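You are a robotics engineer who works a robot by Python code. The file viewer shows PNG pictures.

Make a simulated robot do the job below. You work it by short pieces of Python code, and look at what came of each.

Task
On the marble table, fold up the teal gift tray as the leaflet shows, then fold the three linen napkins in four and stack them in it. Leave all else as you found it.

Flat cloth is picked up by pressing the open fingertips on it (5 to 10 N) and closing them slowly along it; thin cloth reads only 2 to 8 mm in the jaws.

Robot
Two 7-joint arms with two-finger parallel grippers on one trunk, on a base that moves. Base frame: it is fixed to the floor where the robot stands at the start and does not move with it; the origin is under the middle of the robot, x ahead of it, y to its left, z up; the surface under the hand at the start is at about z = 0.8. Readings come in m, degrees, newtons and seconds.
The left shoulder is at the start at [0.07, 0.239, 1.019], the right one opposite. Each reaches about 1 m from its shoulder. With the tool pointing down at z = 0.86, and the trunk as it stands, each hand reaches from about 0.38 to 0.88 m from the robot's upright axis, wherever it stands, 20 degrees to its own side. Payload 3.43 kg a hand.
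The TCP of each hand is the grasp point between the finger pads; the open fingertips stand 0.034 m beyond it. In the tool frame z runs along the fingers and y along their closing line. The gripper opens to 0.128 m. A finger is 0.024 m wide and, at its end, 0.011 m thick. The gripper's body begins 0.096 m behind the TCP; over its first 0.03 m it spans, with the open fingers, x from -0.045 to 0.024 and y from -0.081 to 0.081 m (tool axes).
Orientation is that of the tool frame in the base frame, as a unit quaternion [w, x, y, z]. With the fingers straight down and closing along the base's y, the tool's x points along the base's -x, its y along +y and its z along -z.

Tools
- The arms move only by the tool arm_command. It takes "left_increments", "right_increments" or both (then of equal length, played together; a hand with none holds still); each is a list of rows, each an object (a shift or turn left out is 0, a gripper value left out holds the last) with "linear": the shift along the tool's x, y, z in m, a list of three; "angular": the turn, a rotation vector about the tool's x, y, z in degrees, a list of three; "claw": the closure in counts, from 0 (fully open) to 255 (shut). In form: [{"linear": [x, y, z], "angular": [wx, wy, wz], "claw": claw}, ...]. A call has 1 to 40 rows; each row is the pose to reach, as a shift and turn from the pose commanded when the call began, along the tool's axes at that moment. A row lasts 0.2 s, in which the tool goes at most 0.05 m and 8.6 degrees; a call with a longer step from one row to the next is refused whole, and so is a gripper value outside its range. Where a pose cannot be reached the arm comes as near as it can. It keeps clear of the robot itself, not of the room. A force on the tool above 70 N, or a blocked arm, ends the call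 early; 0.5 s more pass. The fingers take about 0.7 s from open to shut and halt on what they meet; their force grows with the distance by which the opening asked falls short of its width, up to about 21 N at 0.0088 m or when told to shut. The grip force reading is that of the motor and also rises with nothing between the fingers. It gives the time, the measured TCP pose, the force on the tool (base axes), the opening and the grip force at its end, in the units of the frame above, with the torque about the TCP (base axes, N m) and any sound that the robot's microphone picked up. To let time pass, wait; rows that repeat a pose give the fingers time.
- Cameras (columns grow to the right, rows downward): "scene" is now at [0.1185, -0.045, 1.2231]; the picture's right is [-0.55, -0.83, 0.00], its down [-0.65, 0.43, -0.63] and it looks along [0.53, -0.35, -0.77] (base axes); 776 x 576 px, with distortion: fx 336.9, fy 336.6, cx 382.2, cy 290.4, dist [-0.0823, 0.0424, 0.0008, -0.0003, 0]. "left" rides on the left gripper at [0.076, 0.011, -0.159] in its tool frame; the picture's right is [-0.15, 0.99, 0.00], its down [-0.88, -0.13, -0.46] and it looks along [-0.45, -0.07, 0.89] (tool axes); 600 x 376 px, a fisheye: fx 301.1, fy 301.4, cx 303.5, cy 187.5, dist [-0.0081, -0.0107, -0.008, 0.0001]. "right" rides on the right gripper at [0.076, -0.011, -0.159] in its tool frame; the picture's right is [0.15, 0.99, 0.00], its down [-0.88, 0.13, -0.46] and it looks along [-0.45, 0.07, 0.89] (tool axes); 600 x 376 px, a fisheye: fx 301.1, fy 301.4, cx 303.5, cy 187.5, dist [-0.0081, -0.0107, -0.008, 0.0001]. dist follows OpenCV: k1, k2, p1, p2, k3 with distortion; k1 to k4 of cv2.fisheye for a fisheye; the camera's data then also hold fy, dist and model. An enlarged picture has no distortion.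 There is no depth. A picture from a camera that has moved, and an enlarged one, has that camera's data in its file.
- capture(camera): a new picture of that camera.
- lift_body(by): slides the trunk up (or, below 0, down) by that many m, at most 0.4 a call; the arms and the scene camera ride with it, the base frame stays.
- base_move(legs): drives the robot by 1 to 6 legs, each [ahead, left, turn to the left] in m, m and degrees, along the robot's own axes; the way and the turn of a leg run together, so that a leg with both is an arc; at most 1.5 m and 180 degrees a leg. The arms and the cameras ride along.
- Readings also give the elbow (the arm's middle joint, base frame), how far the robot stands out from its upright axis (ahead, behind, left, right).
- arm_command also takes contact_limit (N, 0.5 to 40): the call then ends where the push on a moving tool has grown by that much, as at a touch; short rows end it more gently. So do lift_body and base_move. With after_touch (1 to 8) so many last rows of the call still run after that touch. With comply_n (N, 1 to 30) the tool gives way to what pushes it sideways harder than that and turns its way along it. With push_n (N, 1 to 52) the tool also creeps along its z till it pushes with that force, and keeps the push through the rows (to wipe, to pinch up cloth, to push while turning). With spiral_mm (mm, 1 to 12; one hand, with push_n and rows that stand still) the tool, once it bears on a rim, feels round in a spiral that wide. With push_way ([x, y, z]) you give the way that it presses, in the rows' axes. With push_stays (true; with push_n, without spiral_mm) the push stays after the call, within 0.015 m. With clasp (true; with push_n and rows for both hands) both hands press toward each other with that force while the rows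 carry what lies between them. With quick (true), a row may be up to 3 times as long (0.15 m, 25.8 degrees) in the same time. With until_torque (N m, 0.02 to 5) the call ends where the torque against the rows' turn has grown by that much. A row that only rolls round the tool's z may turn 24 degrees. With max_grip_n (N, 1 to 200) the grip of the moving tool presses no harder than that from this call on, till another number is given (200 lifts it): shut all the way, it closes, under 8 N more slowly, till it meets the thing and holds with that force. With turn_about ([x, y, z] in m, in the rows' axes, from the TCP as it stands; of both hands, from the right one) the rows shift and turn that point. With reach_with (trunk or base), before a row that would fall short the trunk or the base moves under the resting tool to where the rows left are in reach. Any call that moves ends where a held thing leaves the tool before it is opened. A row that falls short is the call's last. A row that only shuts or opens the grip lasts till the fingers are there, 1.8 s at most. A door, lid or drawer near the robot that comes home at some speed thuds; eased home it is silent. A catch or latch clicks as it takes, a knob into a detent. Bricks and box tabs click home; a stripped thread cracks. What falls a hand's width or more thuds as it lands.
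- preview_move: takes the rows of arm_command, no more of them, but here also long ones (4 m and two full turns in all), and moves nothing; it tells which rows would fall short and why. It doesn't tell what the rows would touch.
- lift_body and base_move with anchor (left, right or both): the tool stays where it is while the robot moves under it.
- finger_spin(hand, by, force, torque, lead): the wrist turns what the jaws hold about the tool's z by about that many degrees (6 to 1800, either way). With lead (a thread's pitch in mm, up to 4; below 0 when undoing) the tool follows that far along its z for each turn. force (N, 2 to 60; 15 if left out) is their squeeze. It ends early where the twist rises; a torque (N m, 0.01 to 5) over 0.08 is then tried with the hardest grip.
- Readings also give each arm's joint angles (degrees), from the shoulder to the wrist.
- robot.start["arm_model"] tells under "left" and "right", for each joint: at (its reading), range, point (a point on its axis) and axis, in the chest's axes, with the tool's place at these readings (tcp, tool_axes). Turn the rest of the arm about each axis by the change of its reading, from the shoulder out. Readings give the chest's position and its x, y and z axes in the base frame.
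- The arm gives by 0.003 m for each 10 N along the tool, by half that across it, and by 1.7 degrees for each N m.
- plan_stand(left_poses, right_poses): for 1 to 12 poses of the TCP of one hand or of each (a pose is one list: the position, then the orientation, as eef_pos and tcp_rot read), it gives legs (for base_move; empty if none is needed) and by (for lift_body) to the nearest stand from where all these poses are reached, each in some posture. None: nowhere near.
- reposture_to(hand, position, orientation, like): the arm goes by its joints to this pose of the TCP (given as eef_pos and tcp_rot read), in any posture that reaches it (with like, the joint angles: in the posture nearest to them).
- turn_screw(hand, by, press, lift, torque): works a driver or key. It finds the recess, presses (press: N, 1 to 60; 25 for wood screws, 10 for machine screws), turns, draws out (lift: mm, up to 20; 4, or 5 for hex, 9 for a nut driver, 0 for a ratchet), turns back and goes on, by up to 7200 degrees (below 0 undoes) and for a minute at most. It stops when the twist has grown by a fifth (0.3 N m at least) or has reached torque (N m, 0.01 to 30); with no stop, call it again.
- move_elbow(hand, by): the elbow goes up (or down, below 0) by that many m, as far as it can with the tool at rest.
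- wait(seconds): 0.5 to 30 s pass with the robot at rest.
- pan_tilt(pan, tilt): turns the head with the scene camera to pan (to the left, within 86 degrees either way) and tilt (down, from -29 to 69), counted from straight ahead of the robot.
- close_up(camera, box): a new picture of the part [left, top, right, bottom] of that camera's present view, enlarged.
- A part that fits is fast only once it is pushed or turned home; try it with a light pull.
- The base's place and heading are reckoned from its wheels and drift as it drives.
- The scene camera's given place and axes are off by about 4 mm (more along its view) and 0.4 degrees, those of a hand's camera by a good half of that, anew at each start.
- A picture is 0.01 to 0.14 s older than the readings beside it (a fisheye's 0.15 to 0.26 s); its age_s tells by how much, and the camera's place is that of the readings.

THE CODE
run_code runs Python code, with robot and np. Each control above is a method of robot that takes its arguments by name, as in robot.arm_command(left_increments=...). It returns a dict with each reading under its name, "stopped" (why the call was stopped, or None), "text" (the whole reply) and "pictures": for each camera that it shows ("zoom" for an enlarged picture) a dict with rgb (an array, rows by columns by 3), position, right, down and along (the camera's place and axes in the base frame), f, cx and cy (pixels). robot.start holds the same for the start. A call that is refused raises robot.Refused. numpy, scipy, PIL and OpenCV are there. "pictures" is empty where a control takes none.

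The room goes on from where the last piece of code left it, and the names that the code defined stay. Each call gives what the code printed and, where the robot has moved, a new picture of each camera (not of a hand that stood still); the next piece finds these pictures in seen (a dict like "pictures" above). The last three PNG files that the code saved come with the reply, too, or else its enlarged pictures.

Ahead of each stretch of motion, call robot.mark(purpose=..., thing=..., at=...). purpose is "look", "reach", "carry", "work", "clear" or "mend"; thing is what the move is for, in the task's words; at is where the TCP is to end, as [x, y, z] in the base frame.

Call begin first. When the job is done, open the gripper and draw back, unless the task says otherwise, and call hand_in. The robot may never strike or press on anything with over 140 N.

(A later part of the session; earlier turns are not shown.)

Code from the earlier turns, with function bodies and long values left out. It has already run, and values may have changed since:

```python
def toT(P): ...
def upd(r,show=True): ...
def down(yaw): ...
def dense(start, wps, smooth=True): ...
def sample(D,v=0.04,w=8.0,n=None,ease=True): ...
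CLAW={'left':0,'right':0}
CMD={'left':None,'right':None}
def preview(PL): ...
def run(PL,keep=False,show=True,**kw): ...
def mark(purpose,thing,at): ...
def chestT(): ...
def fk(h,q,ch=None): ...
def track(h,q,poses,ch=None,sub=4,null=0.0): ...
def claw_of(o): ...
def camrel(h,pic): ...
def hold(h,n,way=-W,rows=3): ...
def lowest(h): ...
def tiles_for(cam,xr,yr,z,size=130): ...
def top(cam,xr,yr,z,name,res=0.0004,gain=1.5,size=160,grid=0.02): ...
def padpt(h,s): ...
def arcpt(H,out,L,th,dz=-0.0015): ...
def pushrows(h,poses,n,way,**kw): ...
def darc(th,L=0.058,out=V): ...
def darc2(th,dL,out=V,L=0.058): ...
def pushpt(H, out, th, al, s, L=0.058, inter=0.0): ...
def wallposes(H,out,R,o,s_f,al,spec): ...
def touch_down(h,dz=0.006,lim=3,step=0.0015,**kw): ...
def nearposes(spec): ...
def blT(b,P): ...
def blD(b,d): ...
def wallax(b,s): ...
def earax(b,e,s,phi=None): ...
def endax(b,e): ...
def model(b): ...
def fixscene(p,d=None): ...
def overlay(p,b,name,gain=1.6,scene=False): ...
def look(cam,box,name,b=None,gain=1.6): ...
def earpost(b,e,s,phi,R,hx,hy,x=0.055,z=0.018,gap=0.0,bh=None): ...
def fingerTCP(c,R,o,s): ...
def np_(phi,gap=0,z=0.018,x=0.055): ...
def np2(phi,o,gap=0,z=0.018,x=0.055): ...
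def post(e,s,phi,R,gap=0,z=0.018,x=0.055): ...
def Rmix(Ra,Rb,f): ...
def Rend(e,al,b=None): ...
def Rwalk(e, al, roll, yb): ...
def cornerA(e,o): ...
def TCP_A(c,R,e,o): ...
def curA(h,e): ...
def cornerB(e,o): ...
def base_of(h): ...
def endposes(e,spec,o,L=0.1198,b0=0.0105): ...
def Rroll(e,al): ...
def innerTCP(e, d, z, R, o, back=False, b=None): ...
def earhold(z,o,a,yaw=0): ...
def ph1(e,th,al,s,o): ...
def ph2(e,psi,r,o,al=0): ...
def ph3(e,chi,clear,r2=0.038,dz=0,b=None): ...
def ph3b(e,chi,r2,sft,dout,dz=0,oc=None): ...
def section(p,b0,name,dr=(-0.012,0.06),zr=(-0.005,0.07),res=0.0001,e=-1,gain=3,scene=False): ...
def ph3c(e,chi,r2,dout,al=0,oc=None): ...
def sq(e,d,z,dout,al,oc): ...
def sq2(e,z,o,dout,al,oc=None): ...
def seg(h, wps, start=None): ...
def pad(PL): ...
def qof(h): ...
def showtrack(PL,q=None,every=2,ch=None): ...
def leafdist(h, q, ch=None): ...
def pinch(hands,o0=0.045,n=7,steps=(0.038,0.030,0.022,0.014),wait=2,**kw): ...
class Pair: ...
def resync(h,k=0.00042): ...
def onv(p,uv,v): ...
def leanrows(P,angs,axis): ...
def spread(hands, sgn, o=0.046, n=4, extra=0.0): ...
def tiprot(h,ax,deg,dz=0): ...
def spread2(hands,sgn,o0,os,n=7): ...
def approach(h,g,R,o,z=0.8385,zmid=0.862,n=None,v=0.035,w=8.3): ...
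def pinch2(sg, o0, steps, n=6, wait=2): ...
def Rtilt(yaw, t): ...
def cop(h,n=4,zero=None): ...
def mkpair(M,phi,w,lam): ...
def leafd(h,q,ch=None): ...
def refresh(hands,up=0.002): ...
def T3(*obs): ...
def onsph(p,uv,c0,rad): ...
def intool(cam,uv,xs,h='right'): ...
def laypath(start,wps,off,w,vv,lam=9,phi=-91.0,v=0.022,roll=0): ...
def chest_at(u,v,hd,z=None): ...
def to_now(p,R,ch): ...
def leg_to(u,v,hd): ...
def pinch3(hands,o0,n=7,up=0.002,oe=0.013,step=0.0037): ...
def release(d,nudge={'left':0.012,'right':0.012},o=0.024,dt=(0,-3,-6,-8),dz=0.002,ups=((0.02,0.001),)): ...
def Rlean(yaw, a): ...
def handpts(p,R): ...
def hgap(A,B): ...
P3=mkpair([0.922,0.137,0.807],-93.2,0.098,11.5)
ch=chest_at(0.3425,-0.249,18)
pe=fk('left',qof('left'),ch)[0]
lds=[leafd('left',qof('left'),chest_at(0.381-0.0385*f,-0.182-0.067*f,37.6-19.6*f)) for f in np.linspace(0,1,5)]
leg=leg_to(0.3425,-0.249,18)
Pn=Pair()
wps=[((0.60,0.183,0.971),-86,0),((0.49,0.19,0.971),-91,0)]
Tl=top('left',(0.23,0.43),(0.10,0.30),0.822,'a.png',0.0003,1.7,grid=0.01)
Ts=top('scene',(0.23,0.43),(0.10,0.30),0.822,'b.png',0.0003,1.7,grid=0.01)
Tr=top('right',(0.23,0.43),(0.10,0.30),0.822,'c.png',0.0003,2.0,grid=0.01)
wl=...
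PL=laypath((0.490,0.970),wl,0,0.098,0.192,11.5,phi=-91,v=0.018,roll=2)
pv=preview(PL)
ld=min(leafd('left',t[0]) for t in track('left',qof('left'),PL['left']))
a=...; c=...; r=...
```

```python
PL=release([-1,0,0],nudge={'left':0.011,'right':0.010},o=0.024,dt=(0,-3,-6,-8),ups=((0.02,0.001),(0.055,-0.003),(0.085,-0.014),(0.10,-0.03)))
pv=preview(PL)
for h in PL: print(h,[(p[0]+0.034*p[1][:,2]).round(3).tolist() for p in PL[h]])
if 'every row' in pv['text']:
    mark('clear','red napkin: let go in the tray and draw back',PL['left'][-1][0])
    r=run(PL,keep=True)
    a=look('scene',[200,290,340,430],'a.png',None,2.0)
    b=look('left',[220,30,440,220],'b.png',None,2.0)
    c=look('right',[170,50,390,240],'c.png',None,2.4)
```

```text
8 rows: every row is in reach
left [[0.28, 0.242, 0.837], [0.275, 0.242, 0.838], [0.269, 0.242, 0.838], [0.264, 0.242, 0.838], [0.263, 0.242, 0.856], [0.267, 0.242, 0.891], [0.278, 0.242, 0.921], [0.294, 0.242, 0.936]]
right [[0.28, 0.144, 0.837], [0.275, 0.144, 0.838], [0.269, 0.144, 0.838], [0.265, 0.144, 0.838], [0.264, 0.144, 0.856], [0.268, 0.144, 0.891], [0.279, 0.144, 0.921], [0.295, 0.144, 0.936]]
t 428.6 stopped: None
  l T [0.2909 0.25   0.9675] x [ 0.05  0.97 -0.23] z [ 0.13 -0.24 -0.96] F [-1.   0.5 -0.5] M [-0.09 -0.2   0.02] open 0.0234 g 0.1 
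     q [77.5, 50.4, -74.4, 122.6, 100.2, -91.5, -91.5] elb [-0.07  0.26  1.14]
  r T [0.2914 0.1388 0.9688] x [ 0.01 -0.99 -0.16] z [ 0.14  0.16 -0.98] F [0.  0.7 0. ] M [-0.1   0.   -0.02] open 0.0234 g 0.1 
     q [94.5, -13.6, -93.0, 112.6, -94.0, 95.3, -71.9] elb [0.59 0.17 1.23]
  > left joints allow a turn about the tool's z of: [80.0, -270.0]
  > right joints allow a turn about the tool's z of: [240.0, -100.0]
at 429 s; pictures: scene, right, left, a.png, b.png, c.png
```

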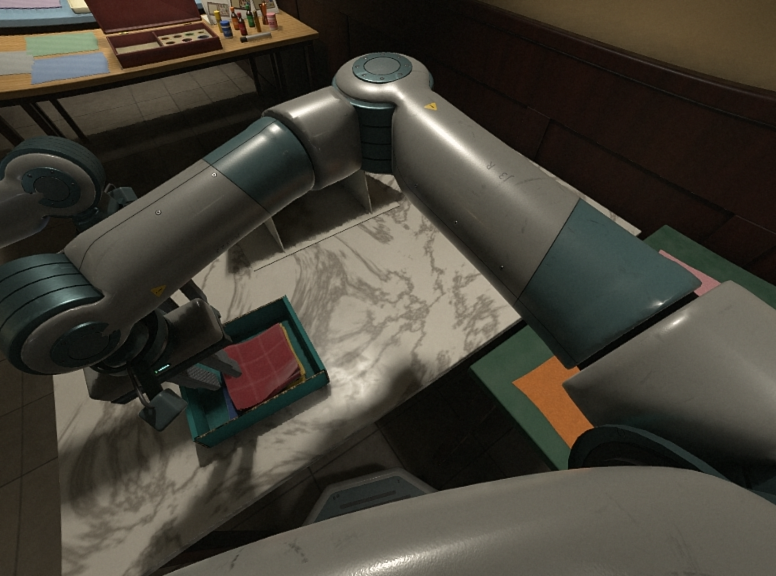

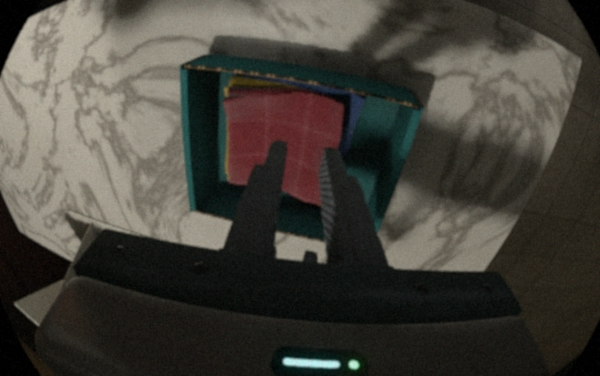

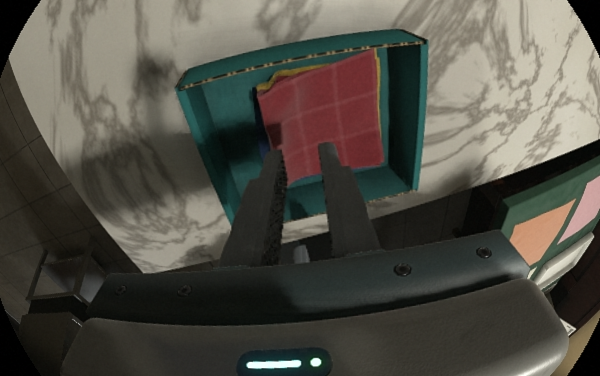

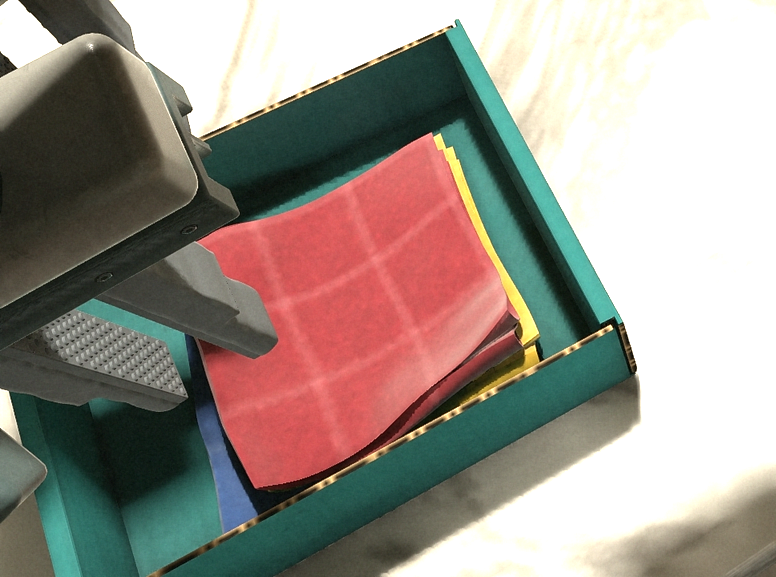

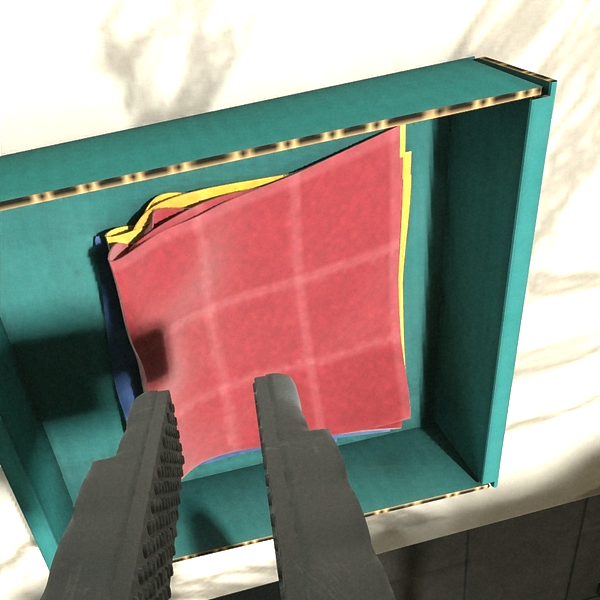

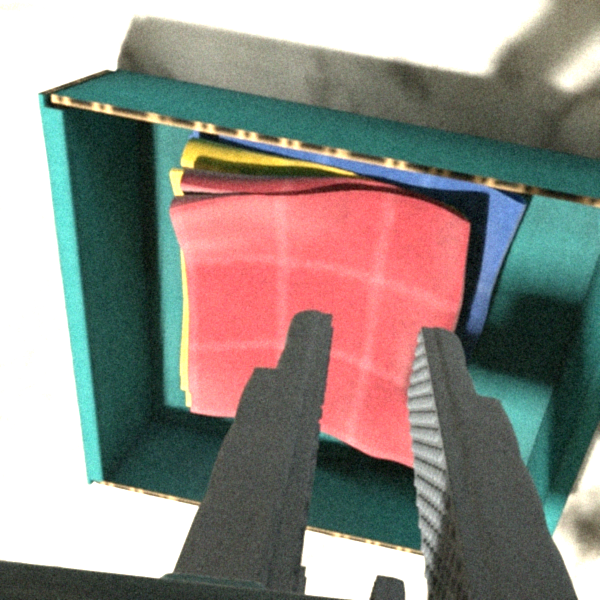

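```python
print('near right top',T3((fixscene(a),(515,314)),(c,(171,208))))
print('near right lower',T3((fixscene(a),(522,342)),(c,(181,182))))
print('far right',T3((fixscene(a),(433,133)),(b,(400,126))))
print('near left',T3((fixscene(a),(257,489)),(c,(468,222))))
print('far left',T3((b,(113,261)),(c,(411,466))))
Ts=top('scene',(0.23,0.43),(0.10,0.30),0.835,'a.png',0.0003,1.9,grid=0.01)
d=look('right',[220,85,300,145],'c.png',None,2.4)
e=look('scene',[270,345,320,400],'b.png',None,2.2)
```

```text
near right top (array([0.3984, 0.1538, 0.8284]), array([0.0018, 0.0018]))
near right lower (array([0.3958, 0.1434, 0.8222]), array([0.0024, 0.0024]))
far right (array([0.4012, 0.2728, 0.81  ]), array([0.0017, 0.0017]))
near left (array([0.2737, 0.1386, 0.8265]), array([0.0001, 0.0001]))
far left (array([0.2742, 0.2565, 0.8423]), array([0.0017, 0.0017]))
at 429 s; pictures: a.png, c.png, b.png
```

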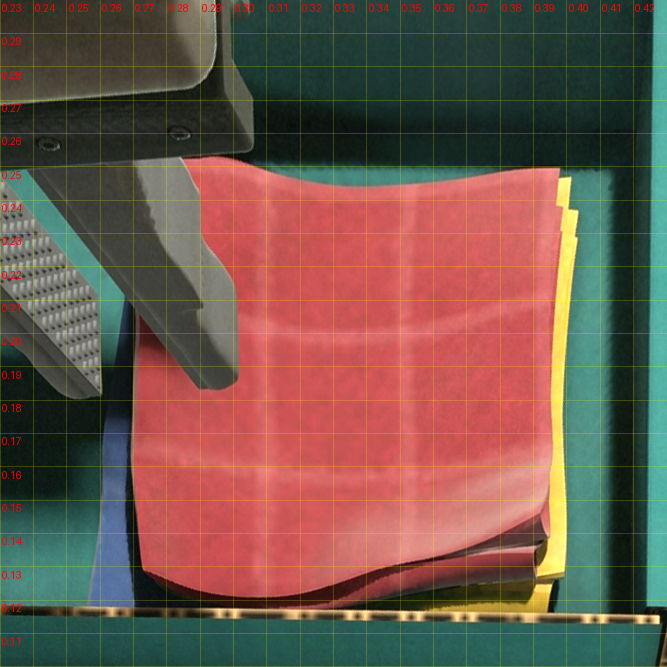

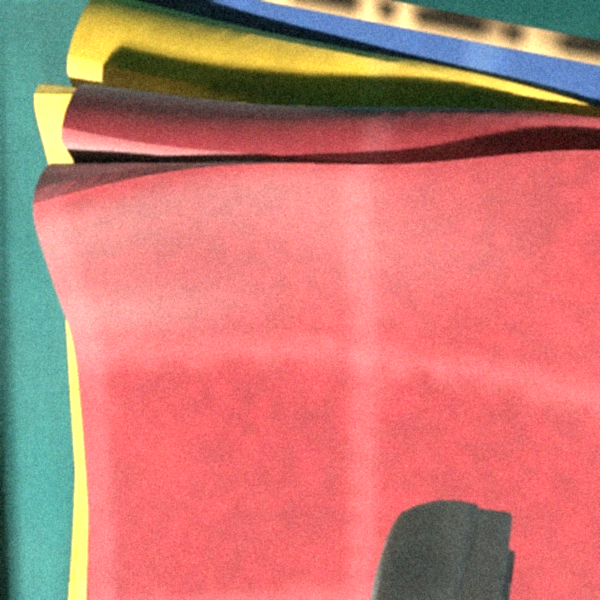

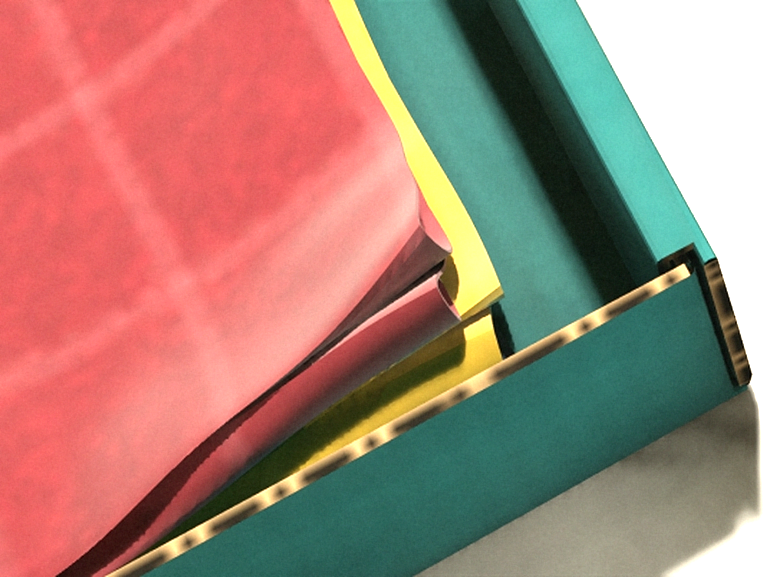

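```python
sl=(*base_of('left'),CLAW['left']);sr=(*base_of('right'),CLAW['right'])
Dl=dense(sl,[(np.array([0.23,0.25,1.005]),Rmix(sl[1],down(87),0.4),claw_of(0.05)),(np.array([0.12,0.23,1.04]),down(87),0)])
Dr=dense(sr,[(np.array([0.39,0.125,1.005]),Rmix(sr[1],down(262),0.4),claw_of(0.05)),(np.array([0.56,0.12,1.04]),down(262),0)])
n=max(sample(Dl,0.035,8,'count'),sample(Dr,0.035,8,'count'))
PL={'left':sample(Dl,0.035,8,n),'right':sample(Dr,0.035,8,n)}
pv=preview(PL);qe=showtrack(PL,every=4)
ld=min(leafd(h,t[0]) for h in PL for t in track(h,qof(h),PL[h]));g=min(hgap(PL['left'],PL['right']));print(ld,g)
if 'every row' in pv['text'] and ld>0.06 and g>0.035:
    mark('clear','hands clear of the gift tray',PL['right'][-1][0])
    r=run(PL,keep=False)
    a=look('scene',[150,280,350,460],'a.png',None,2.0)
    Tl=top('left',(0.17,0.47),(0.07,0.33),0.84,'b.png',0.0004,1.9)
    Tr=top('right',(0.17,0.47),(0.07,0.33),0.84,'c.png',0.0004,2.2)
```

```text
10 rows: every row is in reach
l 0 [0.279 0.25  0.976] [ 78.  51. -74. 123. 100. -93. -92.] 0.0 elb [-0.08  0.26  1.15]
l 4 [0.206 0.249 1.015] [ 83.  60. -72. 130. 101. -98. -94.] 0.0 elb [-0.14  0.23  1.18]
l 8 [0.128 0.232 1.039] [  86.   71.  -70.  137.  102. -102.  -98.] 0.0 elb [-0.2   0.17  1.2 ]
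l 9 [0.12 0.23 1.04] [  86.   73.  -70.  138.  101. -102.  -99.] 0.0 elb [-0.2   0.17  1.2 ]
r 0 [0.307 0.135 0.976] [ 95. -11. -92. 115. -93.  95. -72.] 0.0 elb [0.61 0.17 1.23]
r 4 [0.425 0.123 1.014] [ 95.   9. -86. 127. -87.  95. -75.] 0.0 elb [0.75 0.14 1.24]
r 8 [0.548 0.12  1.038] [ 95.  29. -82. 131. -80.  95. -88.] 0.0 elb [0.88 0.05 1.24]
r 9 [0.56 0.12 1.04] [ 95.  31. -82. 131. -80.  95. -90.] 0.0 elb [0.89 0.04 1.24]
0.145 0.053
t 431.4 stopped: None
  l T [0.1212 0.2301 1.0377] x [ 0.05  1.   -0.  ] z [ 0. -0. -1.] F [ 0.1 -0.1 -0.3] M [0.02 0.02 0.  ] open 0.1281 g 0.0 
     q [84.1, 73.2, -67.9, 138.0, 101.3, -102.0, -99.0] elb [-0.2   0.16  1.2 ]
  r T [0.5611 0.1208 1.0395] x [-0.14 -0.99 -0.  ] z [ 0.  0. -1.] F [-0.4  0.6 -0.1] M [-0.1  -0.07 -0.01] open 0.1281 g 0.1 
     q [95.0, 30.9, -81.7, 131.2, -79.9, 95.4, -89.3] elb [0.89 0.04 1.24]
  > left joints allow a turn about the tool's z of: [70.0, -270.0]
  > right joints allow a turn about the tool's z of: [290.0, -80.0]
at 431 s; pictures: scene, right, left, a.png, b.png, c.png
```

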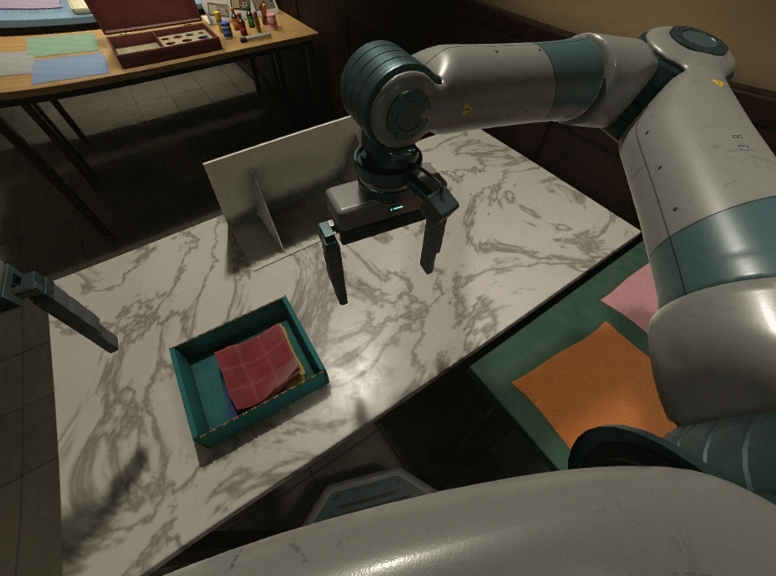

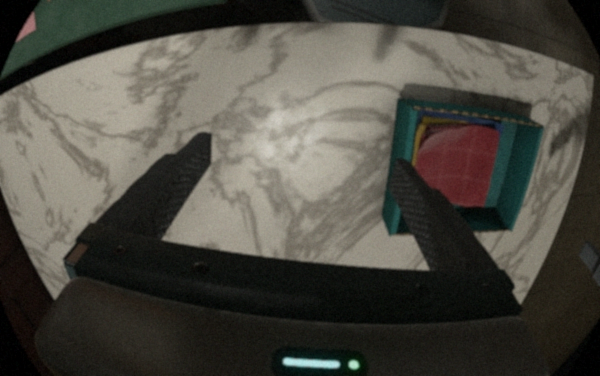

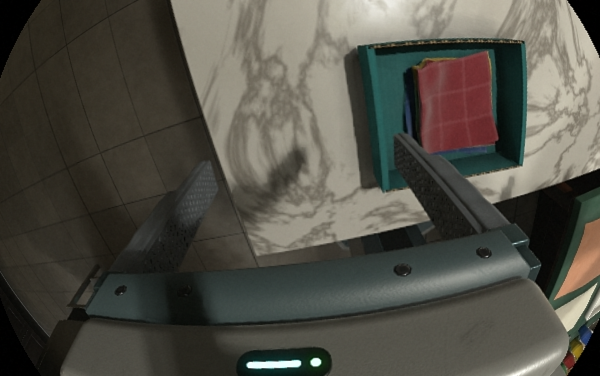

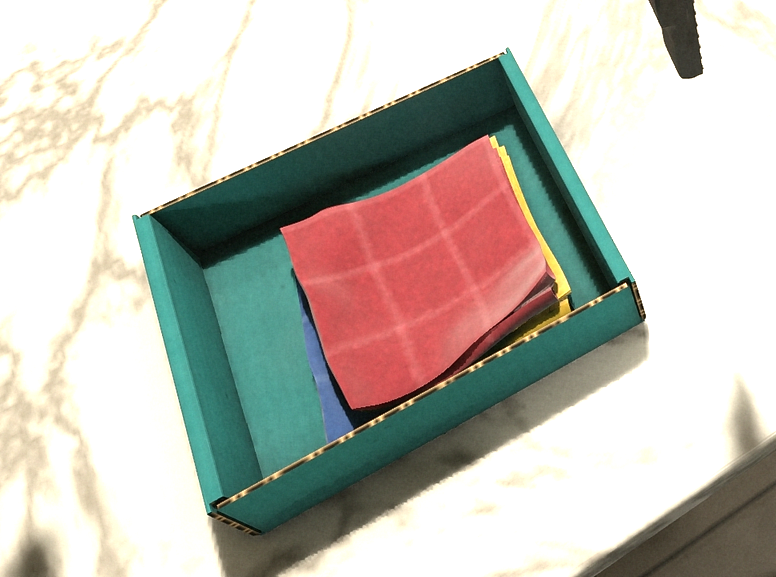

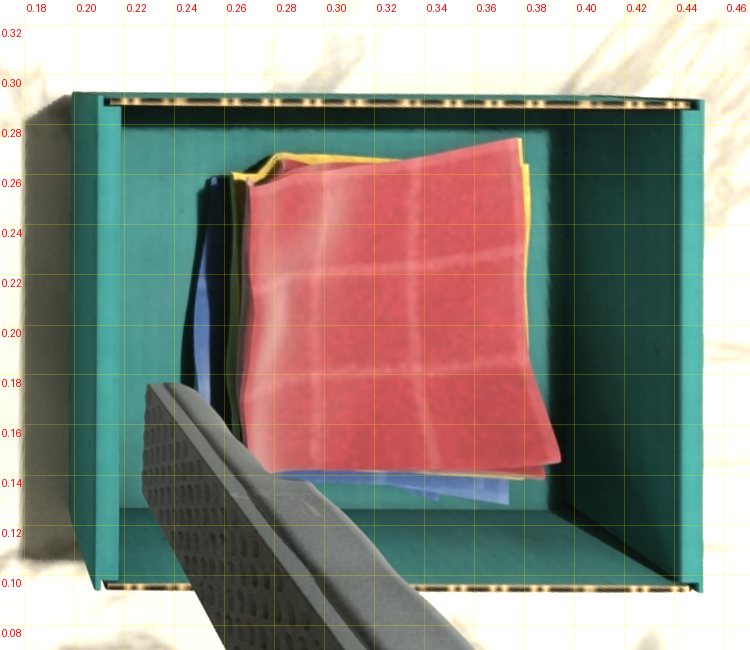

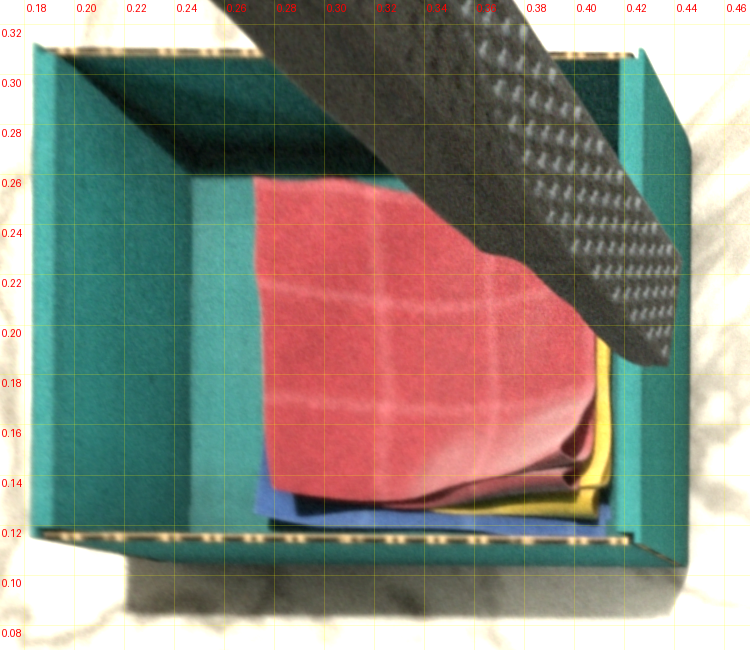

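```python
b=look('left',[470,35,540,175],'b.png',None,2.6)
c=look('right',[480,100,555,240],'c.png',None,2.6)
a=look('scene',[160,335,250,455],'a.png',None,2.6)
```

```text
at 431 s; pictures: b.png, c.png, a.png
```

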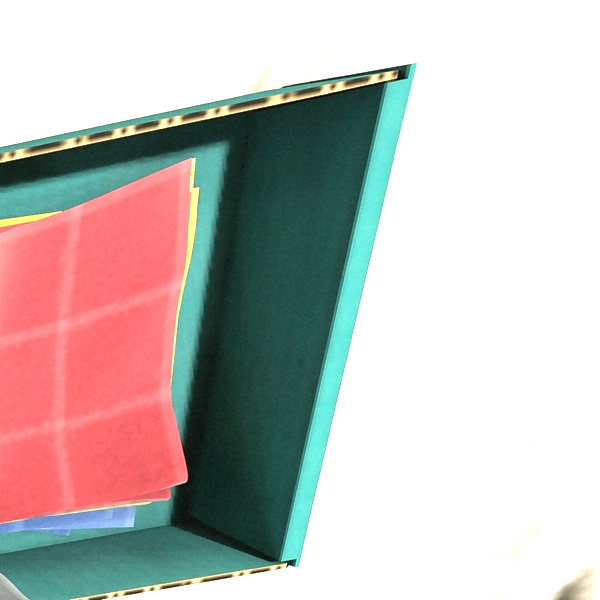

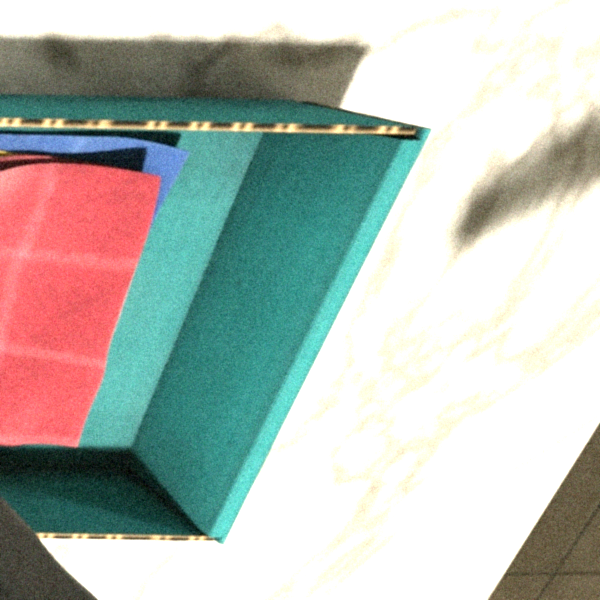

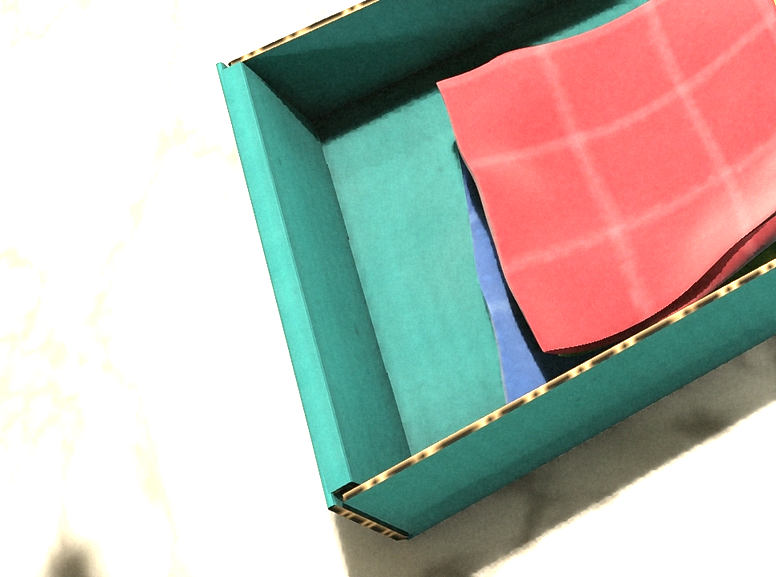

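Request:
hand_in()

```text
Handed in.
```

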